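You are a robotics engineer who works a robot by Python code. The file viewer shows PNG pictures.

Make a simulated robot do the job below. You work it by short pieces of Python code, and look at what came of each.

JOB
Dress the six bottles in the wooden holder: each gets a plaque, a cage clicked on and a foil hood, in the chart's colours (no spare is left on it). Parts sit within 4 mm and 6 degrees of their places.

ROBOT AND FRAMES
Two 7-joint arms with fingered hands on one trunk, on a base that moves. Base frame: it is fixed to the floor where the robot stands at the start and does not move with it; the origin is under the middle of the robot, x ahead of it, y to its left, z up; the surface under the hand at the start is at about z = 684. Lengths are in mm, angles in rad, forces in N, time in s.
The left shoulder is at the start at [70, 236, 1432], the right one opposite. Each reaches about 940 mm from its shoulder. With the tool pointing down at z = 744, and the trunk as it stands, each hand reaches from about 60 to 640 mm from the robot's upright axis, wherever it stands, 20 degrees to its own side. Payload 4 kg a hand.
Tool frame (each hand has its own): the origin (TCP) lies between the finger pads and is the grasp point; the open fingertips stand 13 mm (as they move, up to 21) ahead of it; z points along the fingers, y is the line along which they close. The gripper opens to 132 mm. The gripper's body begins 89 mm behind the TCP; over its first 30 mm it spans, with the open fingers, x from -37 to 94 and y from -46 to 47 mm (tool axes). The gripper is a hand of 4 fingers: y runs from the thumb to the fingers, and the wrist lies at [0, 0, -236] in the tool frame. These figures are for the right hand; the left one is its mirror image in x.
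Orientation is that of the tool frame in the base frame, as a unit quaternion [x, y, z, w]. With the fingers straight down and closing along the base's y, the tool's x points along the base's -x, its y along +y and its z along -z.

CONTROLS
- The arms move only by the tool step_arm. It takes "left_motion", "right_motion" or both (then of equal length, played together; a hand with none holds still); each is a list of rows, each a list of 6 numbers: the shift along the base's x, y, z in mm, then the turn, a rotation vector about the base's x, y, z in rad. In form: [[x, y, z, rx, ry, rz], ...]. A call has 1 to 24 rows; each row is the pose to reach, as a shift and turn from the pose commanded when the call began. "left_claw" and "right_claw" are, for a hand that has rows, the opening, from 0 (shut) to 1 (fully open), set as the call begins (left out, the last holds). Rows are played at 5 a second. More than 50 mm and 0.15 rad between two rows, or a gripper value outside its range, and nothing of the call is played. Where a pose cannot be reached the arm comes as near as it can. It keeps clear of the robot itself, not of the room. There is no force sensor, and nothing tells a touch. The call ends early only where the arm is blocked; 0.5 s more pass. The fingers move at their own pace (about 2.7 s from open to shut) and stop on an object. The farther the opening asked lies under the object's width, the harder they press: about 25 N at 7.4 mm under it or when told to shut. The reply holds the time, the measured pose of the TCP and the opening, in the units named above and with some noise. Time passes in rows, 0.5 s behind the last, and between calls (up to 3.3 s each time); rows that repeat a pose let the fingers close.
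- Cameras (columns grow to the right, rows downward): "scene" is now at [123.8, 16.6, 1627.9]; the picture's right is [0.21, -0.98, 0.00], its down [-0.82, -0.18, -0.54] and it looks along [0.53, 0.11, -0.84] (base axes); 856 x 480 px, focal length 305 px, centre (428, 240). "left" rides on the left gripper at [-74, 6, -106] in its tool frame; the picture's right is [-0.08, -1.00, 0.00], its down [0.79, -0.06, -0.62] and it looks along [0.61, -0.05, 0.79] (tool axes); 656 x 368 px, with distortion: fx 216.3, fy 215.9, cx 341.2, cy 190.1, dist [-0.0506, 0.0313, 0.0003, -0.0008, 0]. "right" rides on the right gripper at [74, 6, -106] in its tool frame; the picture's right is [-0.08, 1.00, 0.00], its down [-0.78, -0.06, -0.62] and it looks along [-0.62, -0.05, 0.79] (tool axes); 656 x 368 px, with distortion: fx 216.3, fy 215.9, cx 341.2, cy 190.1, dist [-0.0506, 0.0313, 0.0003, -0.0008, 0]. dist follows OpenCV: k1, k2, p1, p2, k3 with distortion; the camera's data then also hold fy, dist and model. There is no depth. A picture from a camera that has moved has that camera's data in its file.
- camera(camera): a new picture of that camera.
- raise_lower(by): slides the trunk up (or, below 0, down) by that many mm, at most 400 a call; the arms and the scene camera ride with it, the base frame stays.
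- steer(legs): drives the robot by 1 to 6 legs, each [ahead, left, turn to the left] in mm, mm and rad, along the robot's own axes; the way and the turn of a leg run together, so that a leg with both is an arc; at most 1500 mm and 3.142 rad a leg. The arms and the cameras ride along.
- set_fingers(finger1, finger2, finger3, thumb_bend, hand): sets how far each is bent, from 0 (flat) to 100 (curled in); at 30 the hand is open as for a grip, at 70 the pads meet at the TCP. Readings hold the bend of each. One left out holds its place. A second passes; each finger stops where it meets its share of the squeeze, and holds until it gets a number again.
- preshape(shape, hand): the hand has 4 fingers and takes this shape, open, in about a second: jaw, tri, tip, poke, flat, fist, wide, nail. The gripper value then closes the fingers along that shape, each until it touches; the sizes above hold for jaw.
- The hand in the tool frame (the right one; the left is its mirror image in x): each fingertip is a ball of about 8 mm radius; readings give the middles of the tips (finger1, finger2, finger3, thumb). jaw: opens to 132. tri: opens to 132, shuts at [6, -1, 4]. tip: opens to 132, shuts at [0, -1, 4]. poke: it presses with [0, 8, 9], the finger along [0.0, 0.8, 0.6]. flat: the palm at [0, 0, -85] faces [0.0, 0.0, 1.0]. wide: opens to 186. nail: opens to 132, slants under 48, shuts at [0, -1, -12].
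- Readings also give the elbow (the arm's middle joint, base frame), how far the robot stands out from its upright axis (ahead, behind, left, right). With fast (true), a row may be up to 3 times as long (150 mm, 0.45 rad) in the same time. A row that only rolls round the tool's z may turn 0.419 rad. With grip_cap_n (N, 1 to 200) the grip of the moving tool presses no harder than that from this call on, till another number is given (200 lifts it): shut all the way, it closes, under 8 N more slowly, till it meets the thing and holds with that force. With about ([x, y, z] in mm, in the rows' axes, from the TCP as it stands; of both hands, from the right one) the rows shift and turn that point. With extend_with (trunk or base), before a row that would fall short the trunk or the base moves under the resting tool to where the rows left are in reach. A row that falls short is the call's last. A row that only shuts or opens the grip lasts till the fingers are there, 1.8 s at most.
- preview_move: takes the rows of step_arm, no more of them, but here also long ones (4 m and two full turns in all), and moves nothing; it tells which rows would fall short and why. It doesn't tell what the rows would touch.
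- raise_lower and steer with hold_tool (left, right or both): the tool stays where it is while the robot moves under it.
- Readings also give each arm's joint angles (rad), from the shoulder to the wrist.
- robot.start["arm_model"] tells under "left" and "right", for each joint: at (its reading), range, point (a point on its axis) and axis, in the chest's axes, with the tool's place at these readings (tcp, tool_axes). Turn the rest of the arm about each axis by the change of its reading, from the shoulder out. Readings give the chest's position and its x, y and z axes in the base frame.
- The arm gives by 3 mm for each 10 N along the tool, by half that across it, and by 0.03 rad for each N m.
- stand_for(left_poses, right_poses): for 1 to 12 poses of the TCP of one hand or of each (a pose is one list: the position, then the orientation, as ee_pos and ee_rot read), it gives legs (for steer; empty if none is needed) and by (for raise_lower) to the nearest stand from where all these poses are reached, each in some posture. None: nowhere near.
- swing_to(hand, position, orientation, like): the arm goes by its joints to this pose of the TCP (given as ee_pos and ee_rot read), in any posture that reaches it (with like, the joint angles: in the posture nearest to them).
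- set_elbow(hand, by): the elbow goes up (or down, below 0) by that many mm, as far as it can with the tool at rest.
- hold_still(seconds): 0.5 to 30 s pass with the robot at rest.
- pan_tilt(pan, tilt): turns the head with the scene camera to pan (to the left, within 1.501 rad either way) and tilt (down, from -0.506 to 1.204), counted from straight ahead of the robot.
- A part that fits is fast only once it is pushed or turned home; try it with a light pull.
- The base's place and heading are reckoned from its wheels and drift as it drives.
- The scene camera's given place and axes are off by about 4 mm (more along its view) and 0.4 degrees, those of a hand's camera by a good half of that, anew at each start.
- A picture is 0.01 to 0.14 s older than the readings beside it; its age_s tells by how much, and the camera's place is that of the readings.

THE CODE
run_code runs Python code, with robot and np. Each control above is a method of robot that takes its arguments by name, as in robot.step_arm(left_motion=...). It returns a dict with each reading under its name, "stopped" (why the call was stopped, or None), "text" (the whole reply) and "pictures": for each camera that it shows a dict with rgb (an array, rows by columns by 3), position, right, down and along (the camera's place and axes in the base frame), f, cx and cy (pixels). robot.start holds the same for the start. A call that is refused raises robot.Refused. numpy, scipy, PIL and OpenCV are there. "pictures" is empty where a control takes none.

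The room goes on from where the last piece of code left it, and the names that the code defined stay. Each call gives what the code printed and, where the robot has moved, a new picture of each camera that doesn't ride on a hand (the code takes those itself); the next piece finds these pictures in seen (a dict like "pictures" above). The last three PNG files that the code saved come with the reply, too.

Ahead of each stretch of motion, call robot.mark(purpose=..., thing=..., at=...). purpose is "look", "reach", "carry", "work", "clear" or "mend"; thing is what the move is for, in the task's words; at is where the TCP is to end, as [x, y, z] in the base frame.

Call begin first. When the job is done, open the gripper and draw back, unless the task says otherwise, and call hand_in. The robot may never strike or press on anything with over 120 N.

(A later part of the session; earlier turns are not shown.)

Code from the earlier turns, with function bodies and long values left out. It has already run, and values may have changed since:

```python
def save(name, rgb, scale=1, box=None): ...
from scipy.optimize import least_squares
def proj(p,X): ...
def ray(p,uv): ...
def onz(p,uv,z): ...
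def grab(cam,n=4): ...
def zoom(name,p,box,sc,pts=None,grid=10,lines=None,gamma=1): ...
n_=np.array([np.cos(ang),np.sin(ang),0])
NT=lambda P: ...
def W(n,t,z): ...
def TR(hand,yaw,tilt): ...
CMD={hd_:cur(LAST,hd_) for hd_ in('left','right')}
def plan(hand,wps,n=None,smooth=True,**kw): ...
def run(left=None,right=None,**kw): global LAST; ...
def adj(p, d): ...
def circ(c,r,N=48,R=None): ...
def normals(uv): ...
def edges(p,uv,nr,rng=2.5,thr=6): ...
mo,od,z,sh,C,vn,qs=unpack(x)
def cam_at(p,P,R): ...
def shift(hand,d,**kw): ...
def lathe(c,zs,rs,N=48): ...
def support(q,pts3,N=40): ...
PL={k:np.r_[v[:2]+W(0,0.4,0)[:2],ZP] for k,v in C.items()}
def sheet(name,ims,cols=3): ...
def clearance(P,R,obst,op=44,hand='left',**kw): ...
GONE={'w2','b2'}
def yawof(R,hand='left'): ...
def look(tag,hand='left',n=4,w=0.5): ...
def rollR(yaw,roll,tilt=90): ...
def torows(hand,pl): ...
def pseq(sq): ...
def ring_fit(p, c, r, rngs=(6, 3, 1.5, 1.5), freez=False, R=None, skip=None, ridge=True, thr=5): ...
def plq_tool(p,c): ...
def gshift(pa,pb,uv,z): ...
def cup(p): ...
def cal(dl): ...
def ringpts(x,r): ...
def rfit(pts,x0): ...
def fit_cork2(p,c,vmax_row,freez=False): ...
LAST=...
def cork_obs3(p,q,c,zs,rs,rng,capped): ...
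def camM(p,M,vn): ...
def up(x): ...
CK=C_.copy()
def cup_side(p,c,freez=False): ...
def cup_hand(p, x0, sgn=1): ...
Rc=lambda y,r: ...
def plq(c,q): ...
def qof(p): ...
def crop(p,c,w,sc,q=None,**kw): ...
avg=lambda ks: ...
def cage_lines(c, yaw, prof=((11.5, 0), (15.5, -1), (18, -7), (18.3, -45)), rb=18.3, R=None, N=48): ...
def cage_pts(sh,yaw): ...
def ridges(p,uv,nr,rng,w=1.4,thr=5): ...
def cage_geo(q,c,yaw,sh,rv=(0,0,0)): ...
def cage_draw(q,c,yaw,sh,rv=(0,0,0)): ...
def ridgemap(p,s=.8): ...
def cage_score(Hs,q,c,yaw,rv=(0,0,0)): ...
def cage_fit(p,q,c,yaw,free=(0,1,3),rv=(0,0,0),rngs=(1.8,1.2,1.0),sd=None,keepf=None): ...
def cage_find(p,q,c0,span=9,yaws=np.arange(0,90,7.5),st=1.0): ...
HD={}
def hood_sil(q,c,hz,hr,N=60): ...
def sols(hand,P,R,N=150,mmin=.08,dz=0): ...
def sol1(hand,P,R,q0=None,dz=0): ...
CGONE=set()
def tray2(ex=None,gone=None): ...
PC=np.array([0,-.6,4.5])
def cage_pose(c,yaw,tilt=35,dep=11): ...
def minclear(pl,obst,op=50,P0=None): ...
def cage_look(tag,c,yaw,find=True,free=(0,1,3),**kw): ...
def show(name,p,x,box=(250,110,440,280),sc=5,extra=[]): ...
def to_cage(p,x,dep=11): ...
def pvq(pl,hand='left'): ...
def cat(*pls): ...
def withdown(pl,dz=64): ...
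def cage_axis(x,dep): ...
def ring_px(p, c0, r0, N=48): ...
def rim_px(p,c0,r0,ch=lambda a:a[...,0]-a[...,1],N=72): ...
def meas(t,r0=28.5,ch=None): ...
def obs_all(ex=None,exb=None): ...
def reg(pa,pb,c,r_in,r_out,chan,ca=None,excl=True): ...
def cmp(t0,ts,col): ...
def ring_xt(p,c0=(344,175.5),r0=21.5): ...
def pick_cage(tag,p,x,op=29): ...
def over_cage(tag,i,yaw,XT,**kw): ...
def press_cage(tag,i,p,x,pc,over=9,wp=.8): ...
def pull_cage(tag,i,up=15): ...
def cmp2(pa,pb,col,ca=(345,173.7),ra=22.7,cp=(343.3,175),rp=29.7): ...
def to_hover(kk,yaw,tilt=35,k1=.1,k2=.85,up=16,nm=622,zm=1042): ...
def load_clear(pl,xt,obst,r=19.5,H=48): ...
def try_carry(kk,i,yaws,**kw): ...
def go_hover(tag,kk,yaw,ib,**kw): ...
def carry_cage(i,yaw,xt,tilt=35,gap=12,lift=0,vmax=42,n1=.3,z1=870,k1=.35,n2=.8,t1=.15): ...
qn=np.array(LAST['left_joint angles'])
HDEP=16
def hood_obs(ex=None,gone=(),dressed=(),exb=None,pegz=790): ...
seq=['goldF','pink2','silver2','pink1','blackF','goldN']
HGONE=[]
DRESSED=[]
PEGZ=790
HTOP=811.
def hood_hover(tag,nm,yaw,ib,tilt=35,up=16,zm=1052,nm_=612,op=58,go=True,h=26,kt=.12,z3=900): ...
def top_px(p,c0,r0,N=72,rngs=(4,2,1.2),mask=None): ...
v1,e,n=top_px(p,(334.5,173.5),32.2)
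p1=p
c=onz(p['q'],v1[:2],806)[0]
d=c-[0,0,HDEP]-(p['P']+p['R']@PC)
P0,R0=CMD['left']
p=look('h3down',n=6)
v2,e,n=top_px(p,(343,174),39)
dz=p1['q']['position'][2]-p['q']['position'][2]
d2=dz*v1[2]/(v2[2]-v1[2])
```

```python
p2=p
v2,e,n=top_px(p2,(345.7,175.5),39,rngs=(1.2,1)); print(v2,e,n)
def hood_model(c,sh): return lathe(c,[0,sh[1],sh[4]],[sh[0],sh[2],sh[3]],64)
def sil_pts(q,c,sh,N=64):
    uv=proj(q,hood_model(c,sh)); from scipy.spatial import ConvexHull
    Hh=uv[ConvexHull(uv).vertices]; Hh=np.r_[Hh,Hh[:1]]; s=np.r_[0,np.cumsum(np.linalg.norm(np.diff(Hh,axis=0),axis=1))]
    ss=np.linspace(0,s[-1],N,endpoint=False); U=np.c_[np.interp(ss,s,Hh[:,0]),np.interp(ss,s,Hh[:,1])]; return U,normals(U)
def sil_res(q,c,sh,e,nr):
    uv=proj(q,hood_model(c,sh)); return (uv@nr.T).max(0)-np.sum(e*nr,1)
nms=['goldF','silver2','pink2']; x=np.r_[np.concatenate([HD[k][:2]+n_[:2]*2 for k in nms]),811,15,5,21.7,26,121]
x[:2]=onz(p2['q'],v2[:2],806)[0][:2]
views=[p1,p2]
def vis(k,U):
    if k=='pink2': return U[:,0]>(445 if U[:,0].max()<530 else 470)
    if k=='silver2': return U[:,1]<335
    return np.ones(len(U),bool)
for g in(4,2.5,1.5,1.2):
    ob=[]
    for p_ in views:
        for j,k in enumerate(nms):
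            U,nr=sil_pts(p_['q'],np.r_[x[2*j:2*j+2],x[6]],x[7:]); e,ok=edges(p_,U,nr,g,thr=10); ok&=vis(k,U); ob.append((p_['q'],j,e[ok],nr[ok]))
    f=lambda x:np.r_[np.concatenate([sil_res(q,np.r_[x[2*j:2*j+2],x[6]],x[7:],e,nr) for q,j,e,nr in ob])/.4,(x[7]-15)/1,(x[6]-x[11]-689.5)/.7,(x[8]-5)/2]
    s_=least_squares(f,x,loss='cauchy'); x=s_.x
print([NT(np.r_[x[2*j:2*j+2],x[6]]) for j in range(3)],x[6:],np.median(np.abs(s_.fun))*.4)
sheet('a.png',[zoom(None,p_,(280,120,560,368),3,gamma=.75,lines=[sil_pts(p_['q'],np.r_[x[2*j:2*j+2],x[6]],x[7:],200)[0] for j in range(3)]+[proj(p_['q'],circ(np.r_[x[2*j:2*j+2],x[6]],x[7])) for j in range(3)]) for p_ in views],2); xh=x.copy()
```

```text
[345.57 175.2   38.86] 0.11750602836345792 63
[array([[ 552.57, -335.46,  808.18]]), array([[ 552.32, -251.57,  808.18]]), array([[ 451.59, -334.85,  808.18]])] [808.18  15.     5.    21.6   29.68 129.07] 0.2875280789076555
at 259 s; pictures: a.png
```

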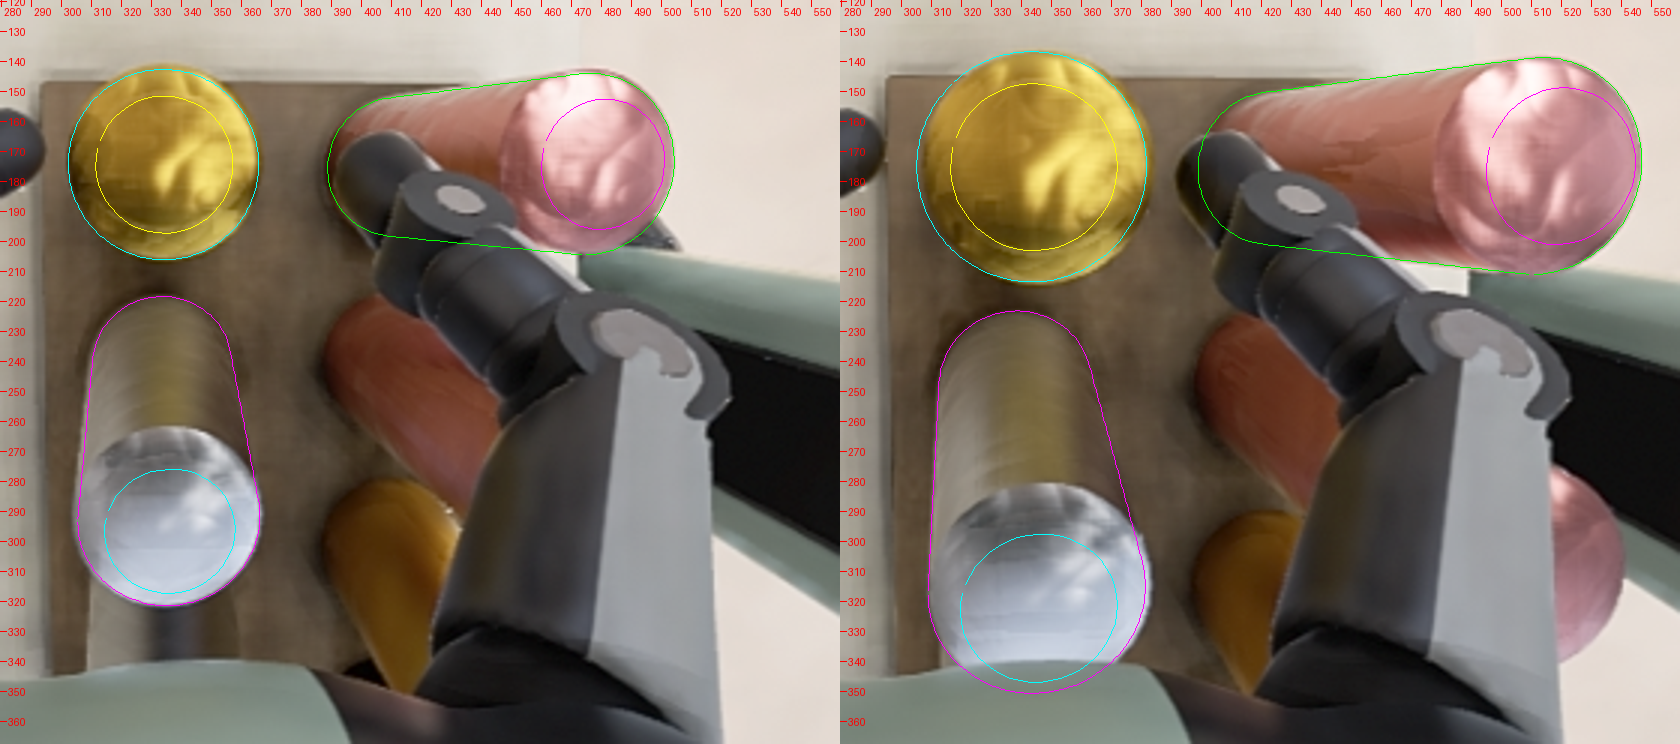

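```python
HR_=21.8
def hood_xt(p,c0=(344.5,174.5),r0=40):
    best=None
    for rr in (r0-1.5,r0,r0+1.5):
        for du in(-2,0,2):
            v,e,n=top_px(p,(c0[0]+du,c0[1]),rr,rngs=(1.8,1.2,1),mask=lambda nr:np.abs(nr[:,0])<.94)
            sc=n/(e+.08)+v[2]*12
            if best is None or sc>best[0]: best=(sc,v,e,n)
    _,v,e,n=best; qt=cam_at(p,np.zeros(3),np.eye(3)); d=ray(qt,v[:2])[0]
    return qt['position']+d*HR_*216.1/v[2],v,e
xt,v,e=hood_xt(p2,r0=39); sh_=p2['P']+p2['R']@xt; print(xt,v,e,NT(sh_))
d=sh_-(p2['P']+p2['R']@PC); print(NT(d)); d=np.r_[d[:2]*.8,-4]
P0,R0=CMD['left']; run(left=(np.array([P0+d*[1,1,.7],P0+d,P0+d,P0+d]),np.array([R0]*4)),left_claw=38.5/132,grip_cap_n=200)
p=look('h3grip',n=6); xt,v,e=hood_xt(p,r0=40); print(xt,v,e,NT(p['P']+p['R']@xt),LAST['left_fingertips'])
zoom('a.png',p,(230,80,460,290),5,gamma=.75,lines=[v[:2]+circ([0,0,0],v[2])[:,:2]])
```

```text
[-4.3  -0.97 -2.76] [345.59 175.21  38.89] 0.11223506616705947 [[ 551.59 -335.58  803.88]]
[[-0.29  0.65  8.42]]
left t 260.4 NT [ 553.31 -331.22  795.8 ] meas-cmd [-0.88  1.85  1.39] [ 0.21  0.08 -0.21] open 42.2 q [0.609, 0.12, -1.361, 1.145, -0.688, -0.325, 2.019] chest z 1431.4
[-7.75 -1.49 -6.58] [347.28 174.01  40.58] 0.11472192824534488 [[ 550.98 -334.99  805.09]] [[-23.7, 97.5, -6.9], [-0.4, 27.6, 3.8], [23.0, 95.3, -6.3], [0.3, -30.9, 2.6]]
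at 260 s; pictures: scene, a.png
```

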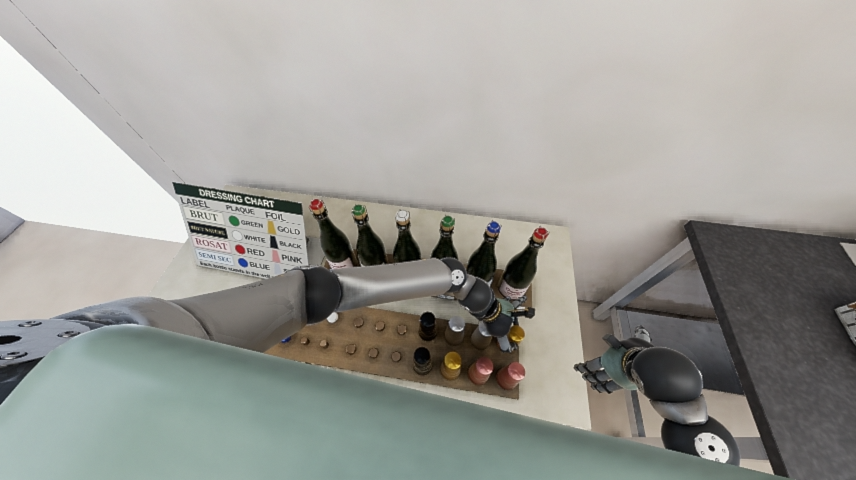

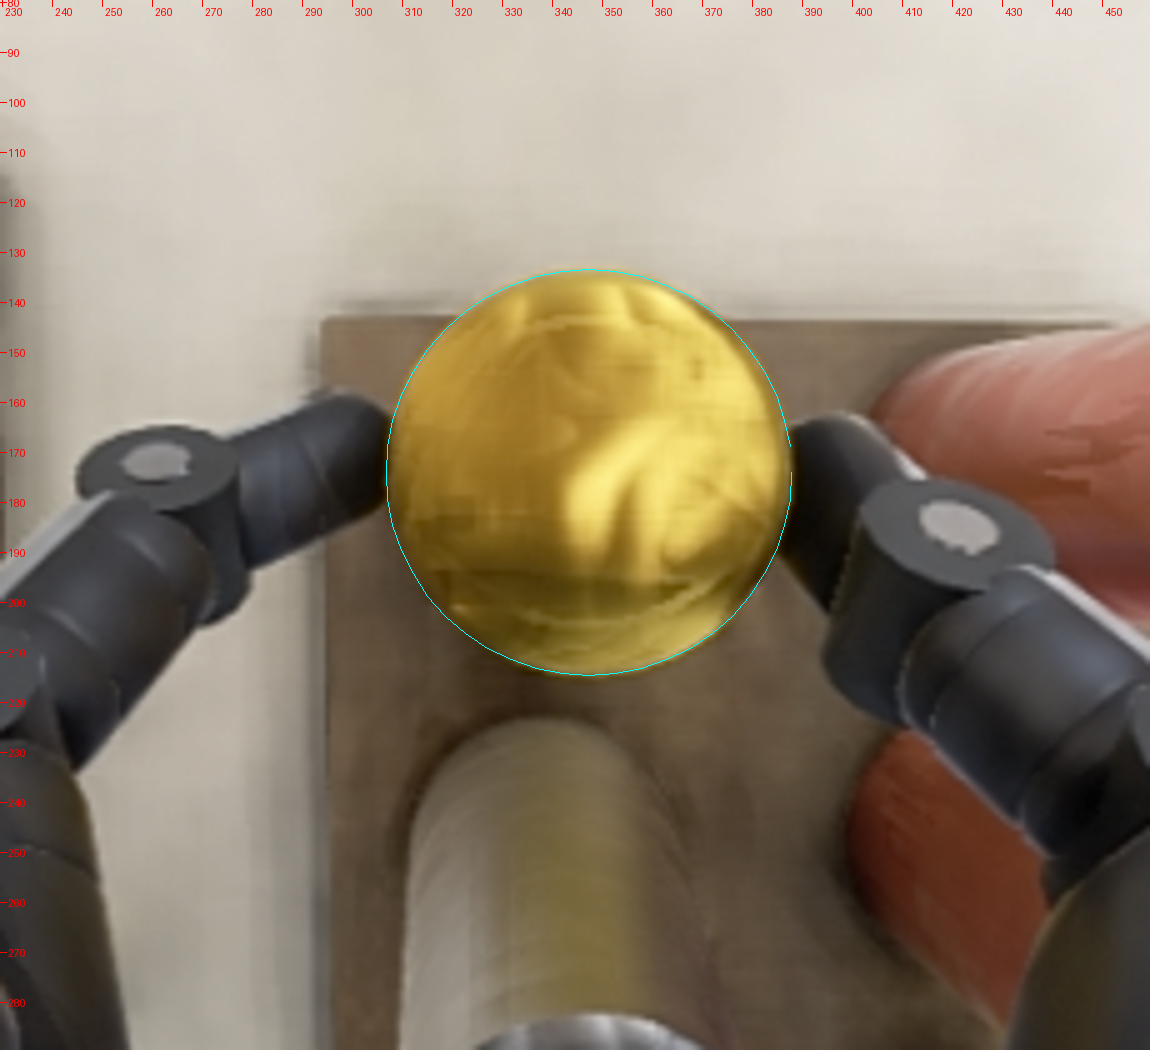

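```python
XH=xt.copy()
robot.mark(purpose='carry',thing='gold foil hood',at=[float(v) for v in CK[3]+[0,0,-10]])
run(left=shift('left',[0,0,140],vmax=32,v0=8,v1=14,acc=8))
p=look('h3lift',n=6); xt,v,e=hood_xt(p,c0=(347,174),r0=40.5); print(xt,XH,v,e,NT(p['P']+p['R']@xt),LAST['left_fingertips'])
s=grab('scene',6); qs=adj(s,mo['scene']); r=grab('right',4)
HSH=np.array([15,5,21.8,27.5,120.5])
c=p['P']+p['R']@xt+[0,0,5]
u,v_=proj(qs,c-[0,0,70])[0].round().astype(int)
sheet('a.png',[zoom(None,s,(u-50,v_-50,u+50,v_+50),8),zoom(None,s,(u-50,v_-50,u+50,v_+50),8,lines=[sil_pts(qs,c,HSH,200)[0]])],2)
save('b.png',r['rgb'],2); save('c.png',p['rgb'],2)
```

```text
left t 262.4 NT [ 553.02 -334.35  932.8 ] meas-cmd [-0.38 -1.25 -1.61] [ 0.21  0.08 -0.21] open 41.8 q [0.719, 0.211, -1.248, 1.562, -0.99, -0.492, 2.379] chest z 1431.3
[-7.61 -0.79 -5.92] [-7.75 -1.49 -6.58] [345.92 173.45  40.38] 0.12037955061624217 [[ 551.99 -336.89  943.5 ]] [[-22.7, 79.3, 3.1], [-0.5, 27.9, 4.6], [22.9, 77.9, 4.6], [0.3, -30.9, 2.6]]
at 262 s; pictures: scene, a.png, b.png, c.png
```

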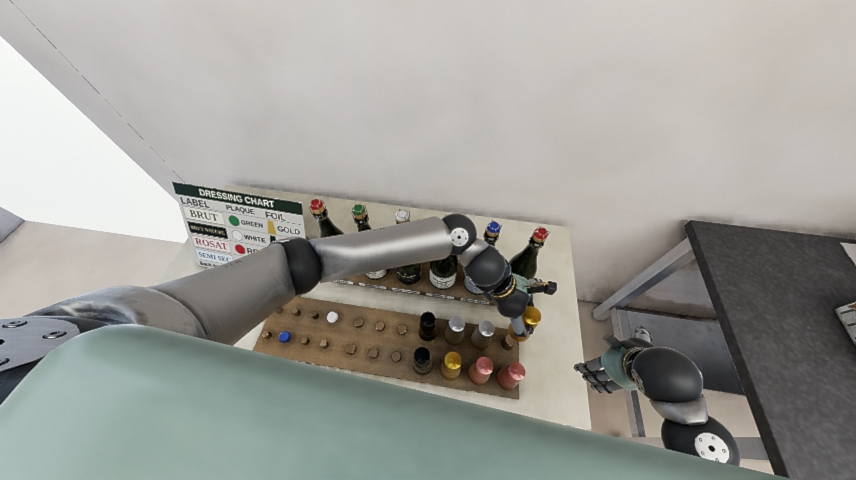

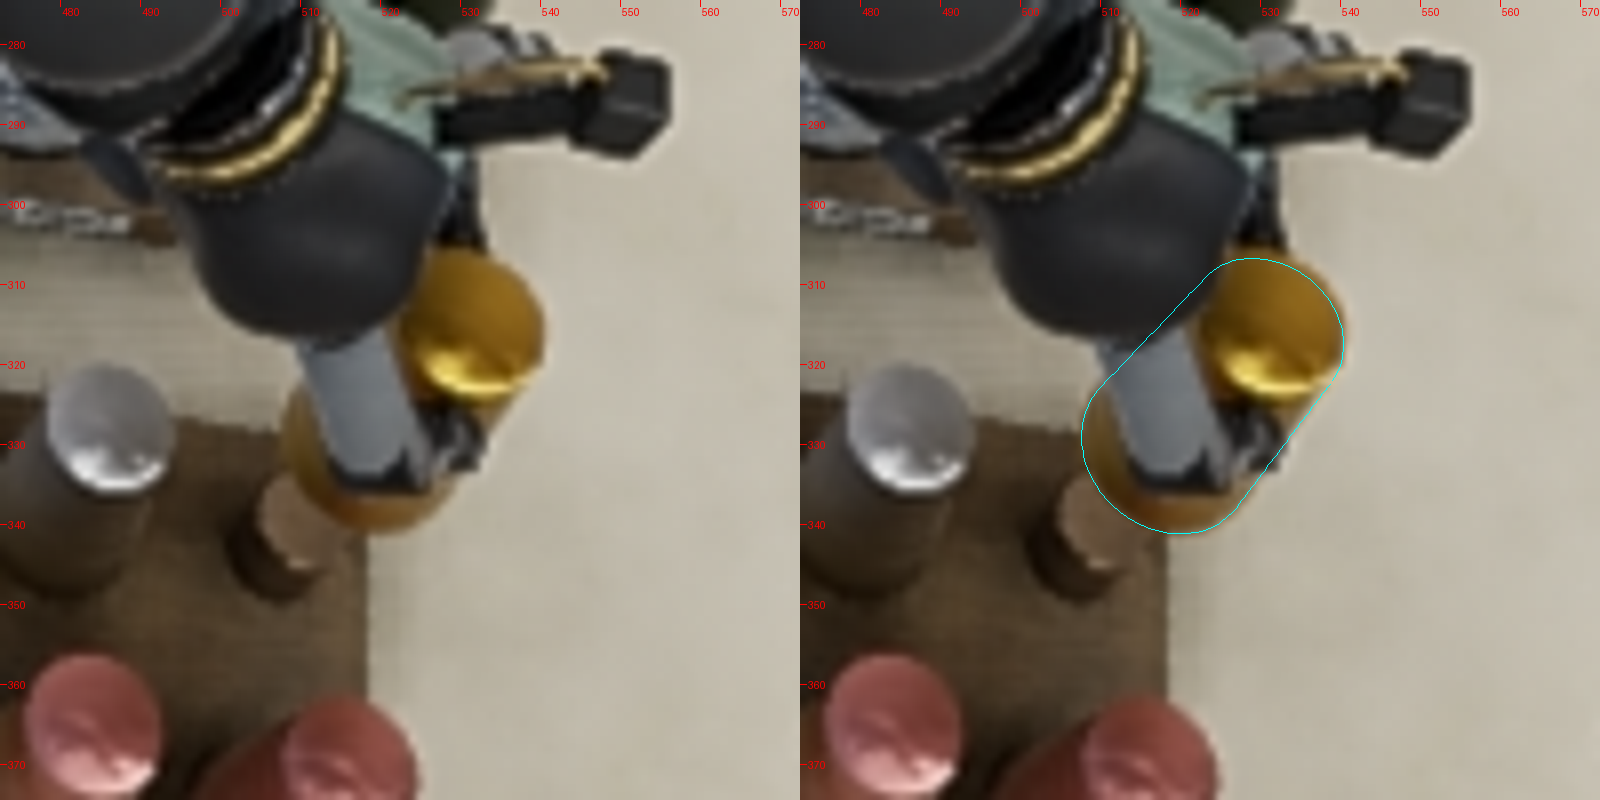

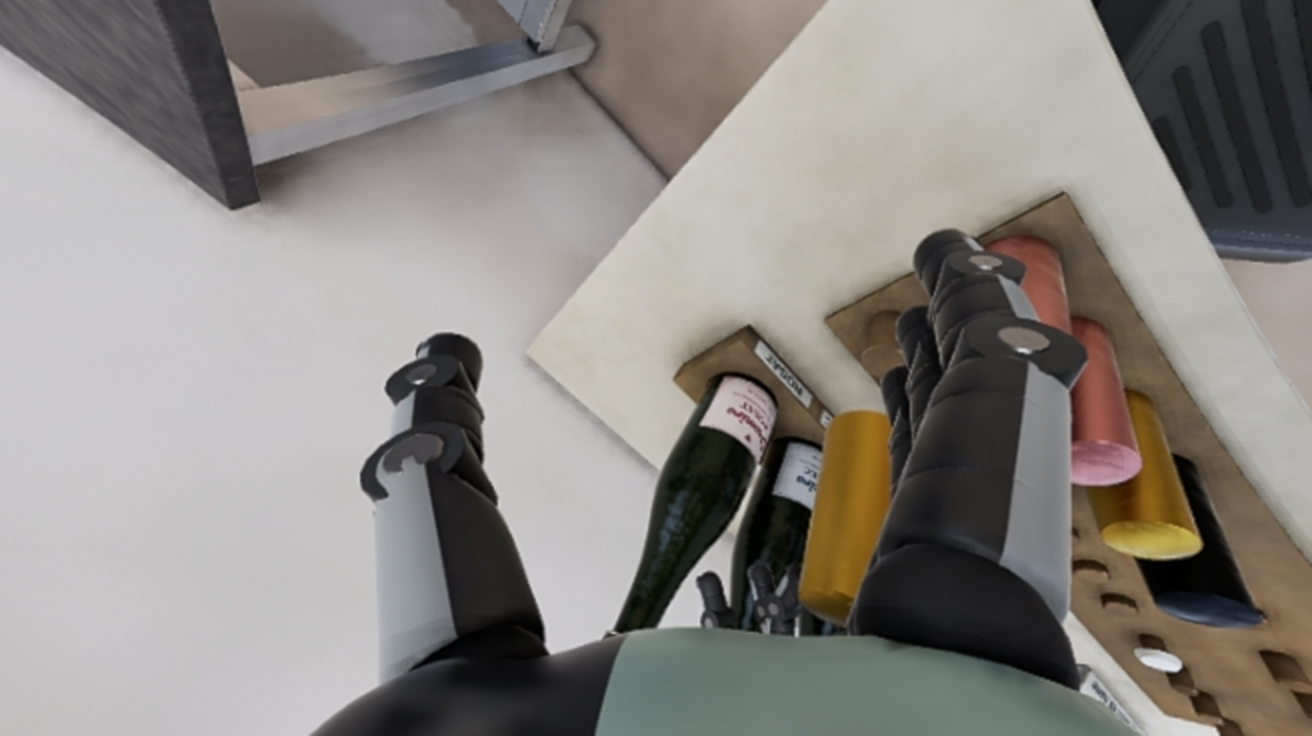

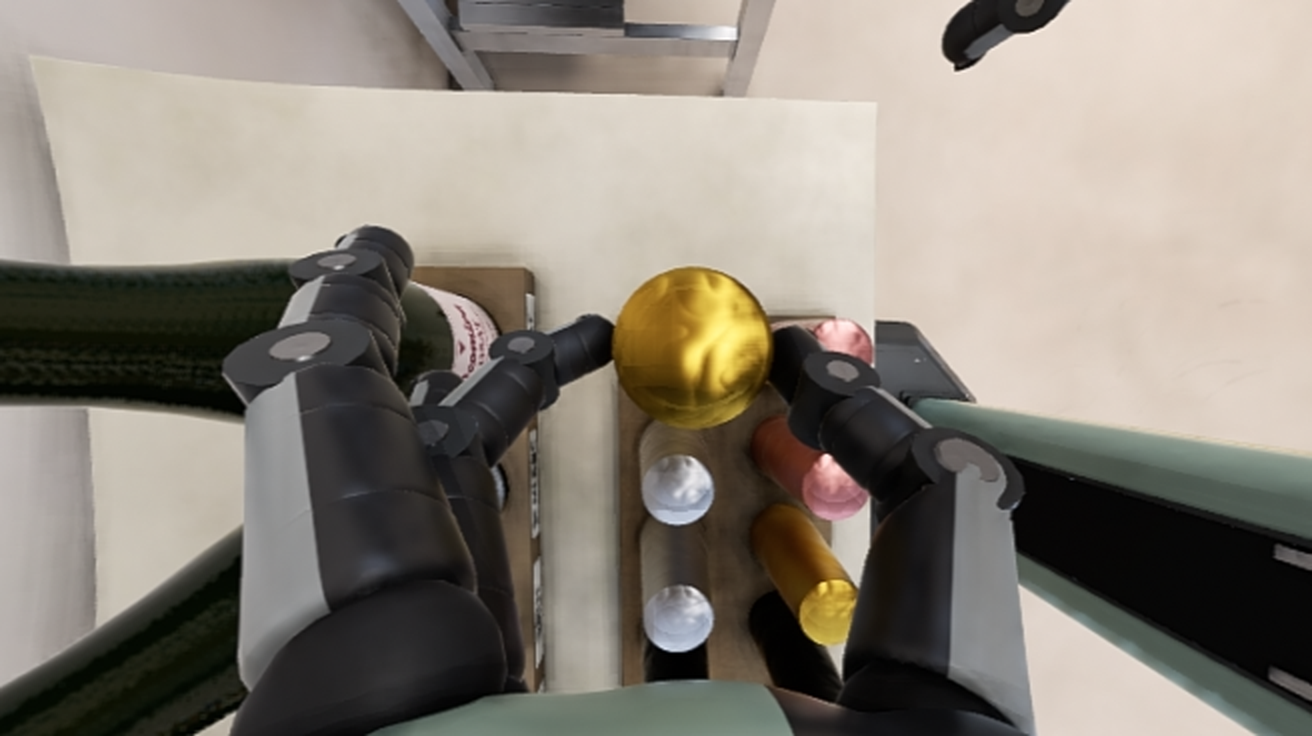

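```python
PEGZ=735; HGONE.append('goldF'); XH=xt.copy()
def carry_hood(i,yaw,xh,tilt=35,lift=0,gap=14,t1=.3,n1=.25,z1=1045,n2=645,t2=.72,vmax=42,k1=.4,dz2=12):
    P0,R0=CMD['left']; y0=yawof(R0); R=TR('left',yaw,tilt)
    Ph=np.r_[CK[i][:2],1031.5+gap+115.5]-R@xh; a=NT(P0)[0]; e=NT(Ph)[0]; f=lambda u,v,k:u+(v-u)*k
    wps=[(P0+[0,0,lift*.45],R0),(P0+[0,0,lift],R0)] if lift else []
    wps+=[(W(f(a[0],640,n1),f(a[1],e[1],t1),z1),TR('left',f(y0,yaw,k1),tilt)),(W(n2,f(a[1],e[1],t2),e[2]-dz2),TR('left',f(y0,yaw,.85),tilt)),
          (W(e[0]-34,f(a[1],e[1],.94),e[2]+5),TR('left',f(y0,yaw,.98),tilt)),(Ph,R)]
    return plan('left',wps,vmax=vmax,wmax=.11,v0=10,v1=6,acc=8)
def cage_ring_world(p,j):
    # a neighbour's plaque, by its colour edge, as a place in the world
    c=CK[j]+[0,0,1.5]; x=c.copy()
    for g in(4,2,1.2):
        U,nr=support(p['q'],lathe(x,[0,7.4],[13.4,16.3]),48); e,ok=edges(p,U,nr,g,thr=10)
        f=lambda v:((proj(p['q'],lathe(np.r_[v,c[2]],[0,7.4],[13.4,16.3]))@nr.T).max(0)-np.sum(e*nr,1))[ok]/.4
        s_=least_squares(f,x[:2],loss='cauchy'); x[:2]=s_.x
    return x-c
def over_hood(tag,nm,i,yaw,XH,go=True,**kw):
    pl=carry_hood(i,yaw,XH,**kw); o=hood_obs(nm,HGONE,DRESSED,None,PEGZ); o.pop('board'); r_=pvq(withdown(pl,132))
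    lc=load_clear(pl,XH,o,r=27.5,H=115.5); mc=minclear(pl,o,op=43); print(len(pl[0]),r_,lc,mc)
    if not go or r_!='ok' or lc[0]<9 or mc[0]<8: return None,None
    robot.mark(purpose='carry',thing=nm.rstrip('FN12')+' foil hood',at=[float(v) for v in pl[0][-1]-[0,0,128]])
    if not run(left=pl): return None,None
    return see_hood(tag+'over',i)
def see_hood(tag,i):
    p=look(tag,n=8,w=.2); xt,v,e=hood_xt(p,c0=(345.5,174),r0=40.5); c=p['P']+p['R']@xt; print('in hand',xt,v,'shoulder',NT(c),'cork',NT(CK[i]))
    s=grab('scene',8); qs=adj(s,mo['scene']); u,v_=proj(qs,c-[0,0,95])[0].round().astype(int); box=(u-36,v_-40,u+36,v_+40)
    L=[sil_pts(qs,c+[0,0,5],HSH,200)[0],proj(qs,circ(CK[i]+[0,0,1.5],13.4)),proj(qs,circ(CK[i]+[0,0,-6],16.2))]
    sheet('a.png',[zoom(None,s,box,10),zoom(None,s,box,10,lines=L)],2)
    Ls=[]
    for j in(i-1,i+1):
        if 0<=j<6: Ls+=[sil_pts(p['q'],CK[j]+[0,0,8],HSH,200)[0]] if j in DRESSED else plq(CK[j],p['q'])
    zoom('b.png',p,(250,50,430,310),5,gamma=.8,lines=Ls); p['scene']=s; return p,c
p,c=over_hood('h3','goldF',3,-94,XH)
```

```text
14 ok (np.float64(13.8), 'n3', np.float64(14.0)) (np.float64(26.5), 'n4', np.float64(4.4))
left t 266.3 NT [ 728.76 -114.76 1153.2 ] meas-cmd [-0.84 -1.1   1.41] [-0.03  0.14 -0.24] open 41.8 q [1.332, 0.668, -1.248, 1.611, -1.269, 0.199, 2.487] chest z 1432.2
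in hand [-7.75 -0.62 -5.9 ] [345.65 173.19  40.4 ] shoulder [[ 727.29 -117.61 1162.67]] cork [[ 728.86 -116.68 1027.73]]
at 266 s; pictures: scene, a.png, b.png
```

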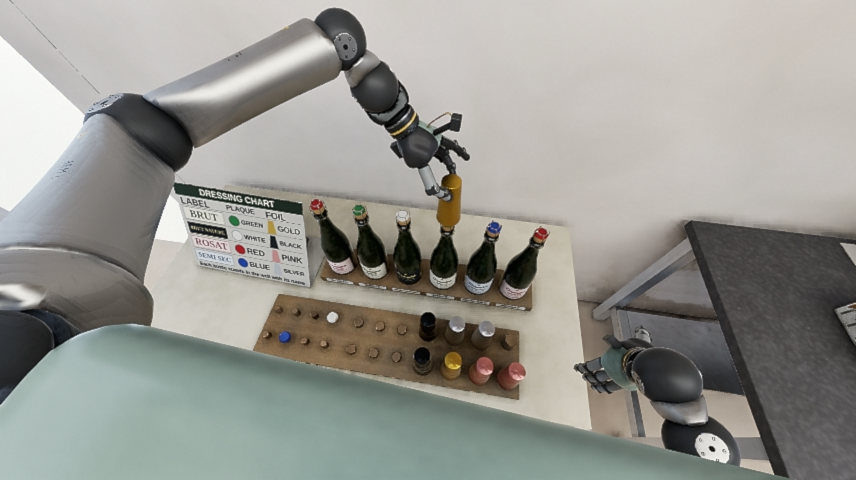

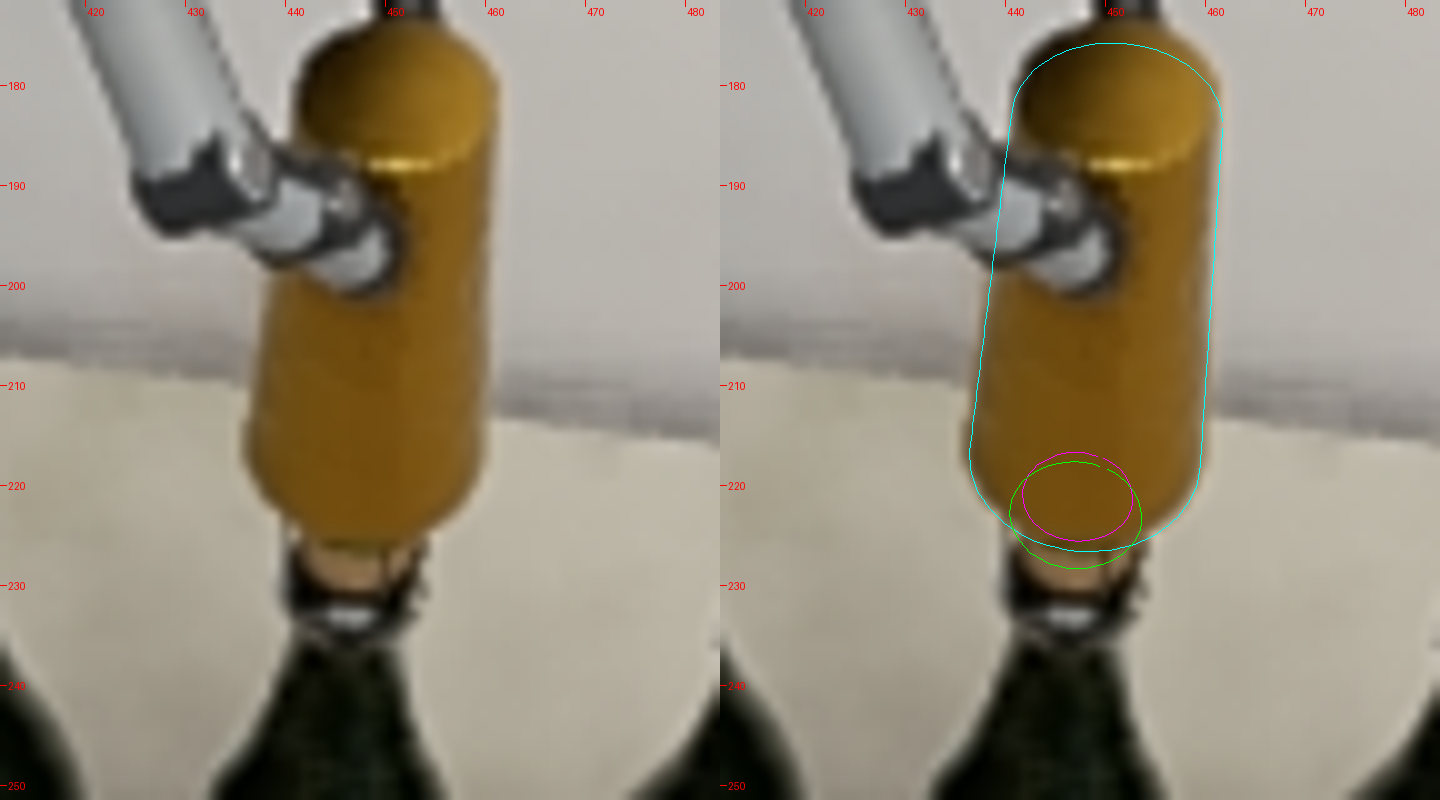

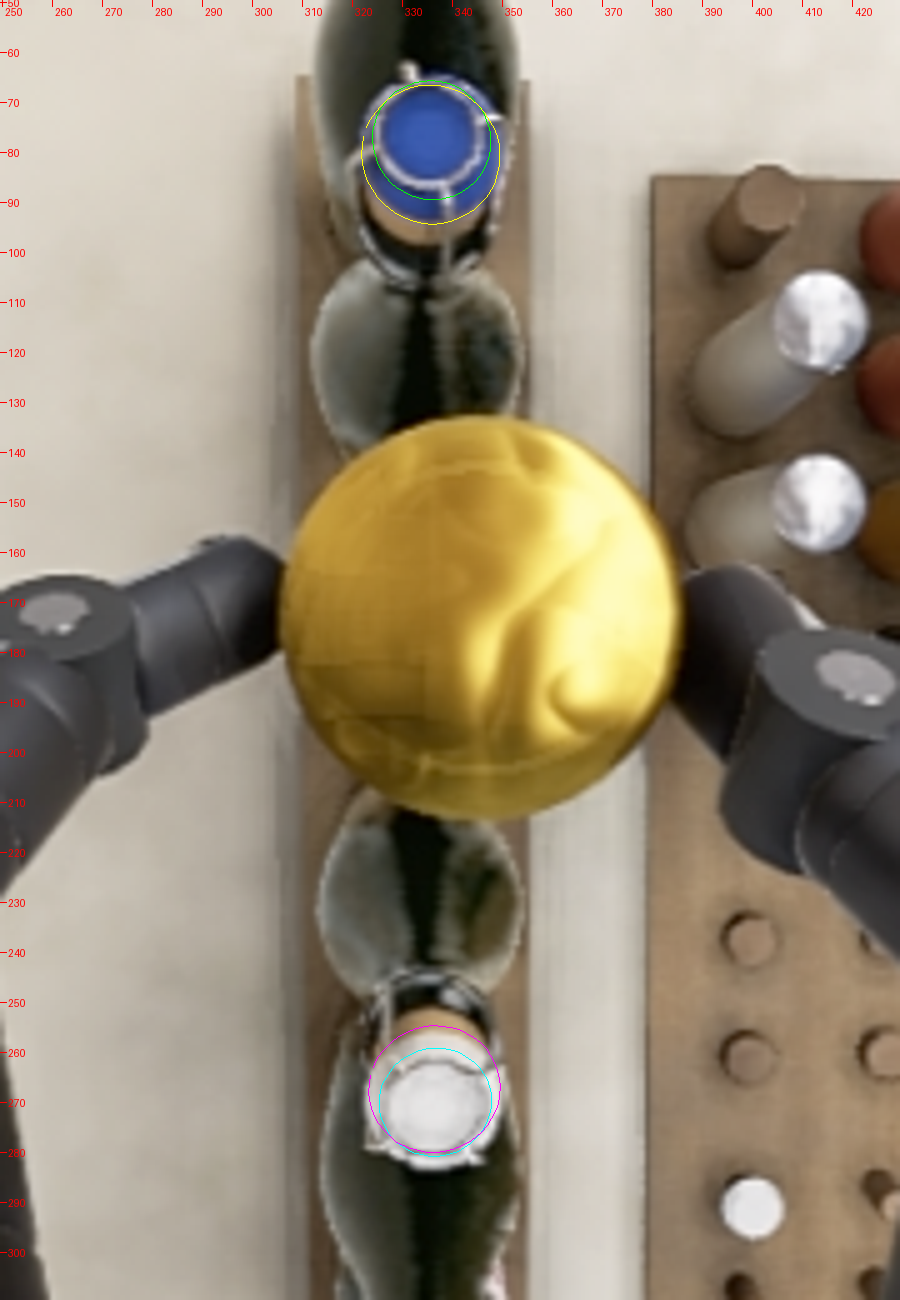

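```python
def lower_hood(i,c,zend,n_slow=2):
    d=np.r_[(CK[i]-c)[:2],zend-c[2]]; P0,R0=CMD['left']; print('shift',NT(d))
    return run(left=plan('left',[(P0+np.r_[d[:2],-9],R0),(P0+d,R0)],vmax=20,v0=8,v1=5,acc=5))
lower_hood(3,c,1033)
p,c=see_hood('h3in',3); print('lag',p['P'][2]-CMD['left'][0][2])
```

```text
shift [[   1.58    0.94 -129.67]]
left t 268.6 NT [ 728.84 -113.23 1021.1 ] meas-cmd [-2.44 -0.89 -1.02] [-0.03  0.14 -0.24] open 41.8 q [1.148, 0.628, -1.351, 1.461, -1.082, 0.124, 2.292] chest z 1431.7
in hand [-7.74 -0.6  -5.78] [345.6  173.09  40.37] shoulder [[ 728.09 -116.89 1031.07]] cork [[ 728.86 -116.68 1027.73]]
lag -0.22187740099639086
at 269 s; pictures: scene, a.png, b.png
```

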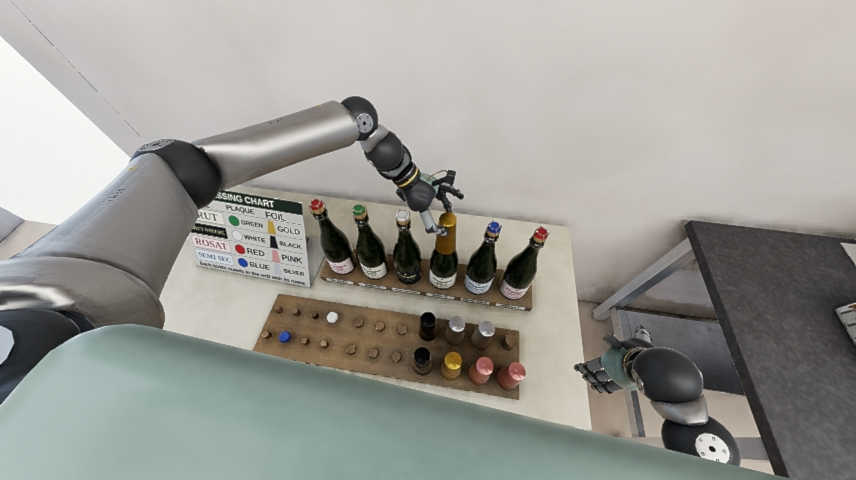

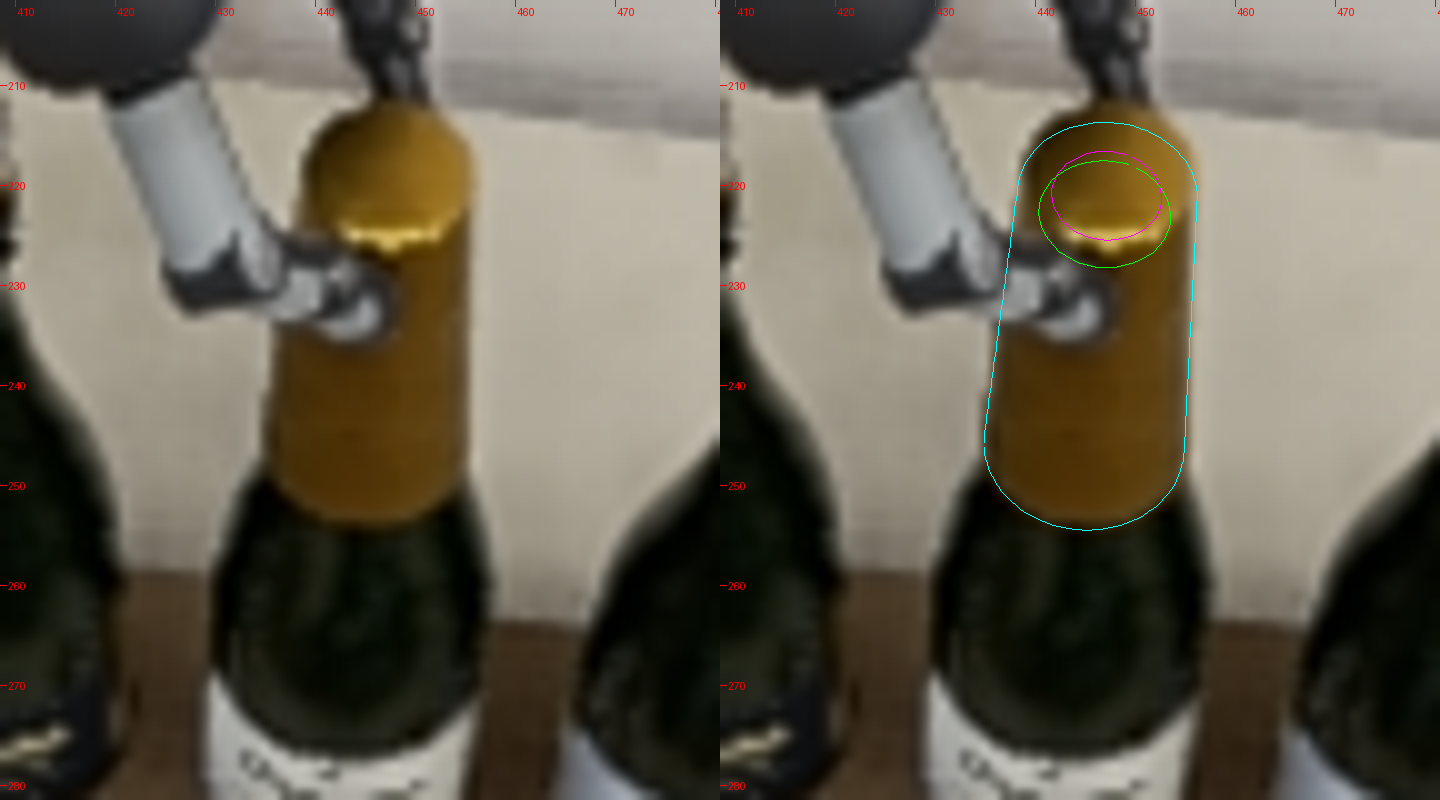

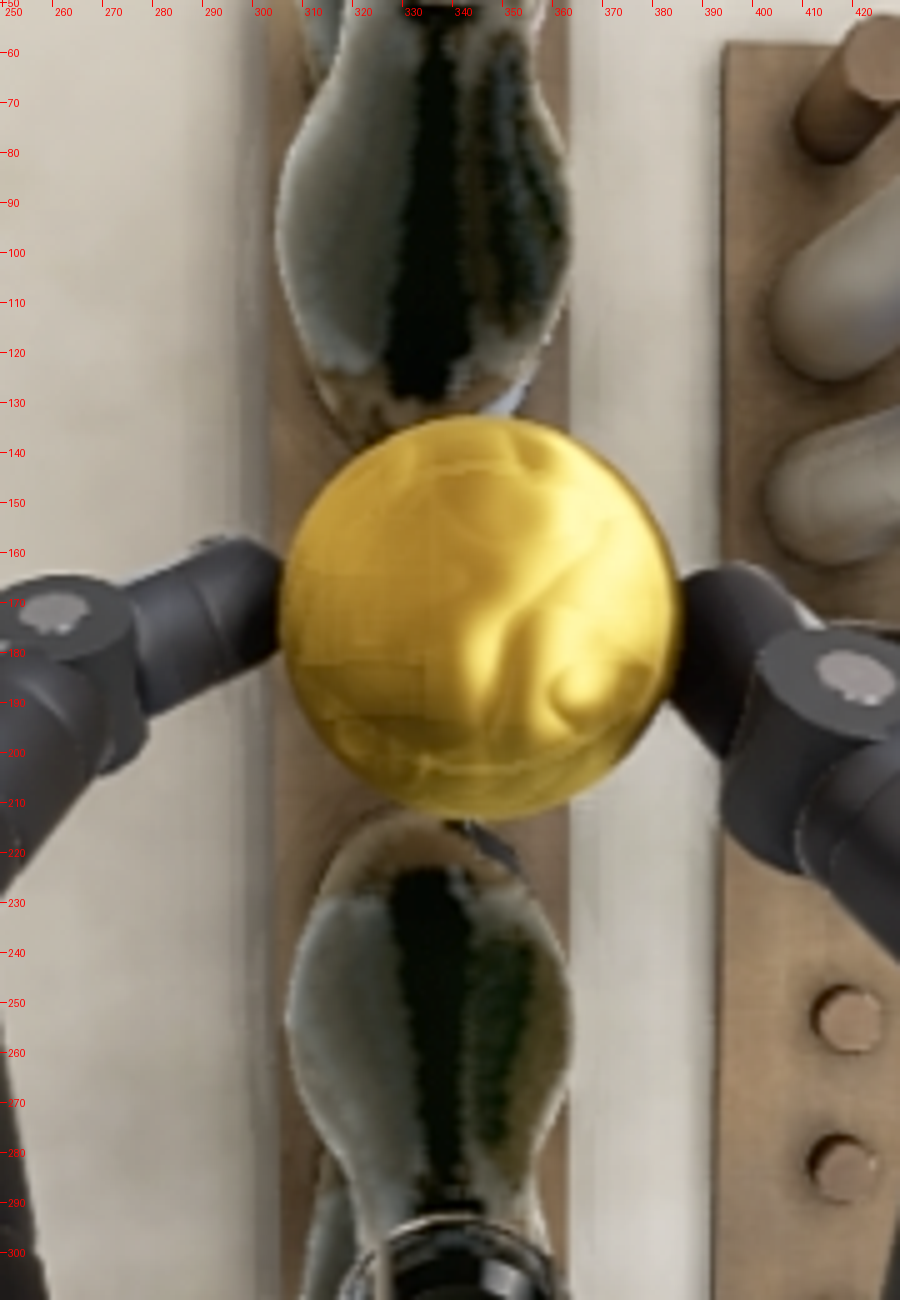

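```python
robot.mark(purpose='work',thing='gold foil hood',at=[float(v) for v in CMD['left'][0]-[0,0,9]])
run(left=shift('left',[0,0,-9],n=3))
p,c=see_hood('h3seat',3); print('lag',p['P'][2]-CMD['left'][0][2])
```

```text
left t 269.7 NT [ 730.75 -114.24 1018.8 ] meas-cmd [-0.34 -1.39  5.68] [-0.29 -0.12 -0.16] open 42.7 q [1.143, 0.621, -1.353, 1.442, -1.075, 0.131, 2.274] chest z 1431.3
in hand [-8.69 -1.13 -7.43] [346.8  173.4   41.02] shoulder [[ 728.41 -116.9  1029.29]] cork [[ 728.86 -116.68 1027.73]]
lag 5.0876981924967595
at 270 s; pictures: scene, a.png, b.png
```

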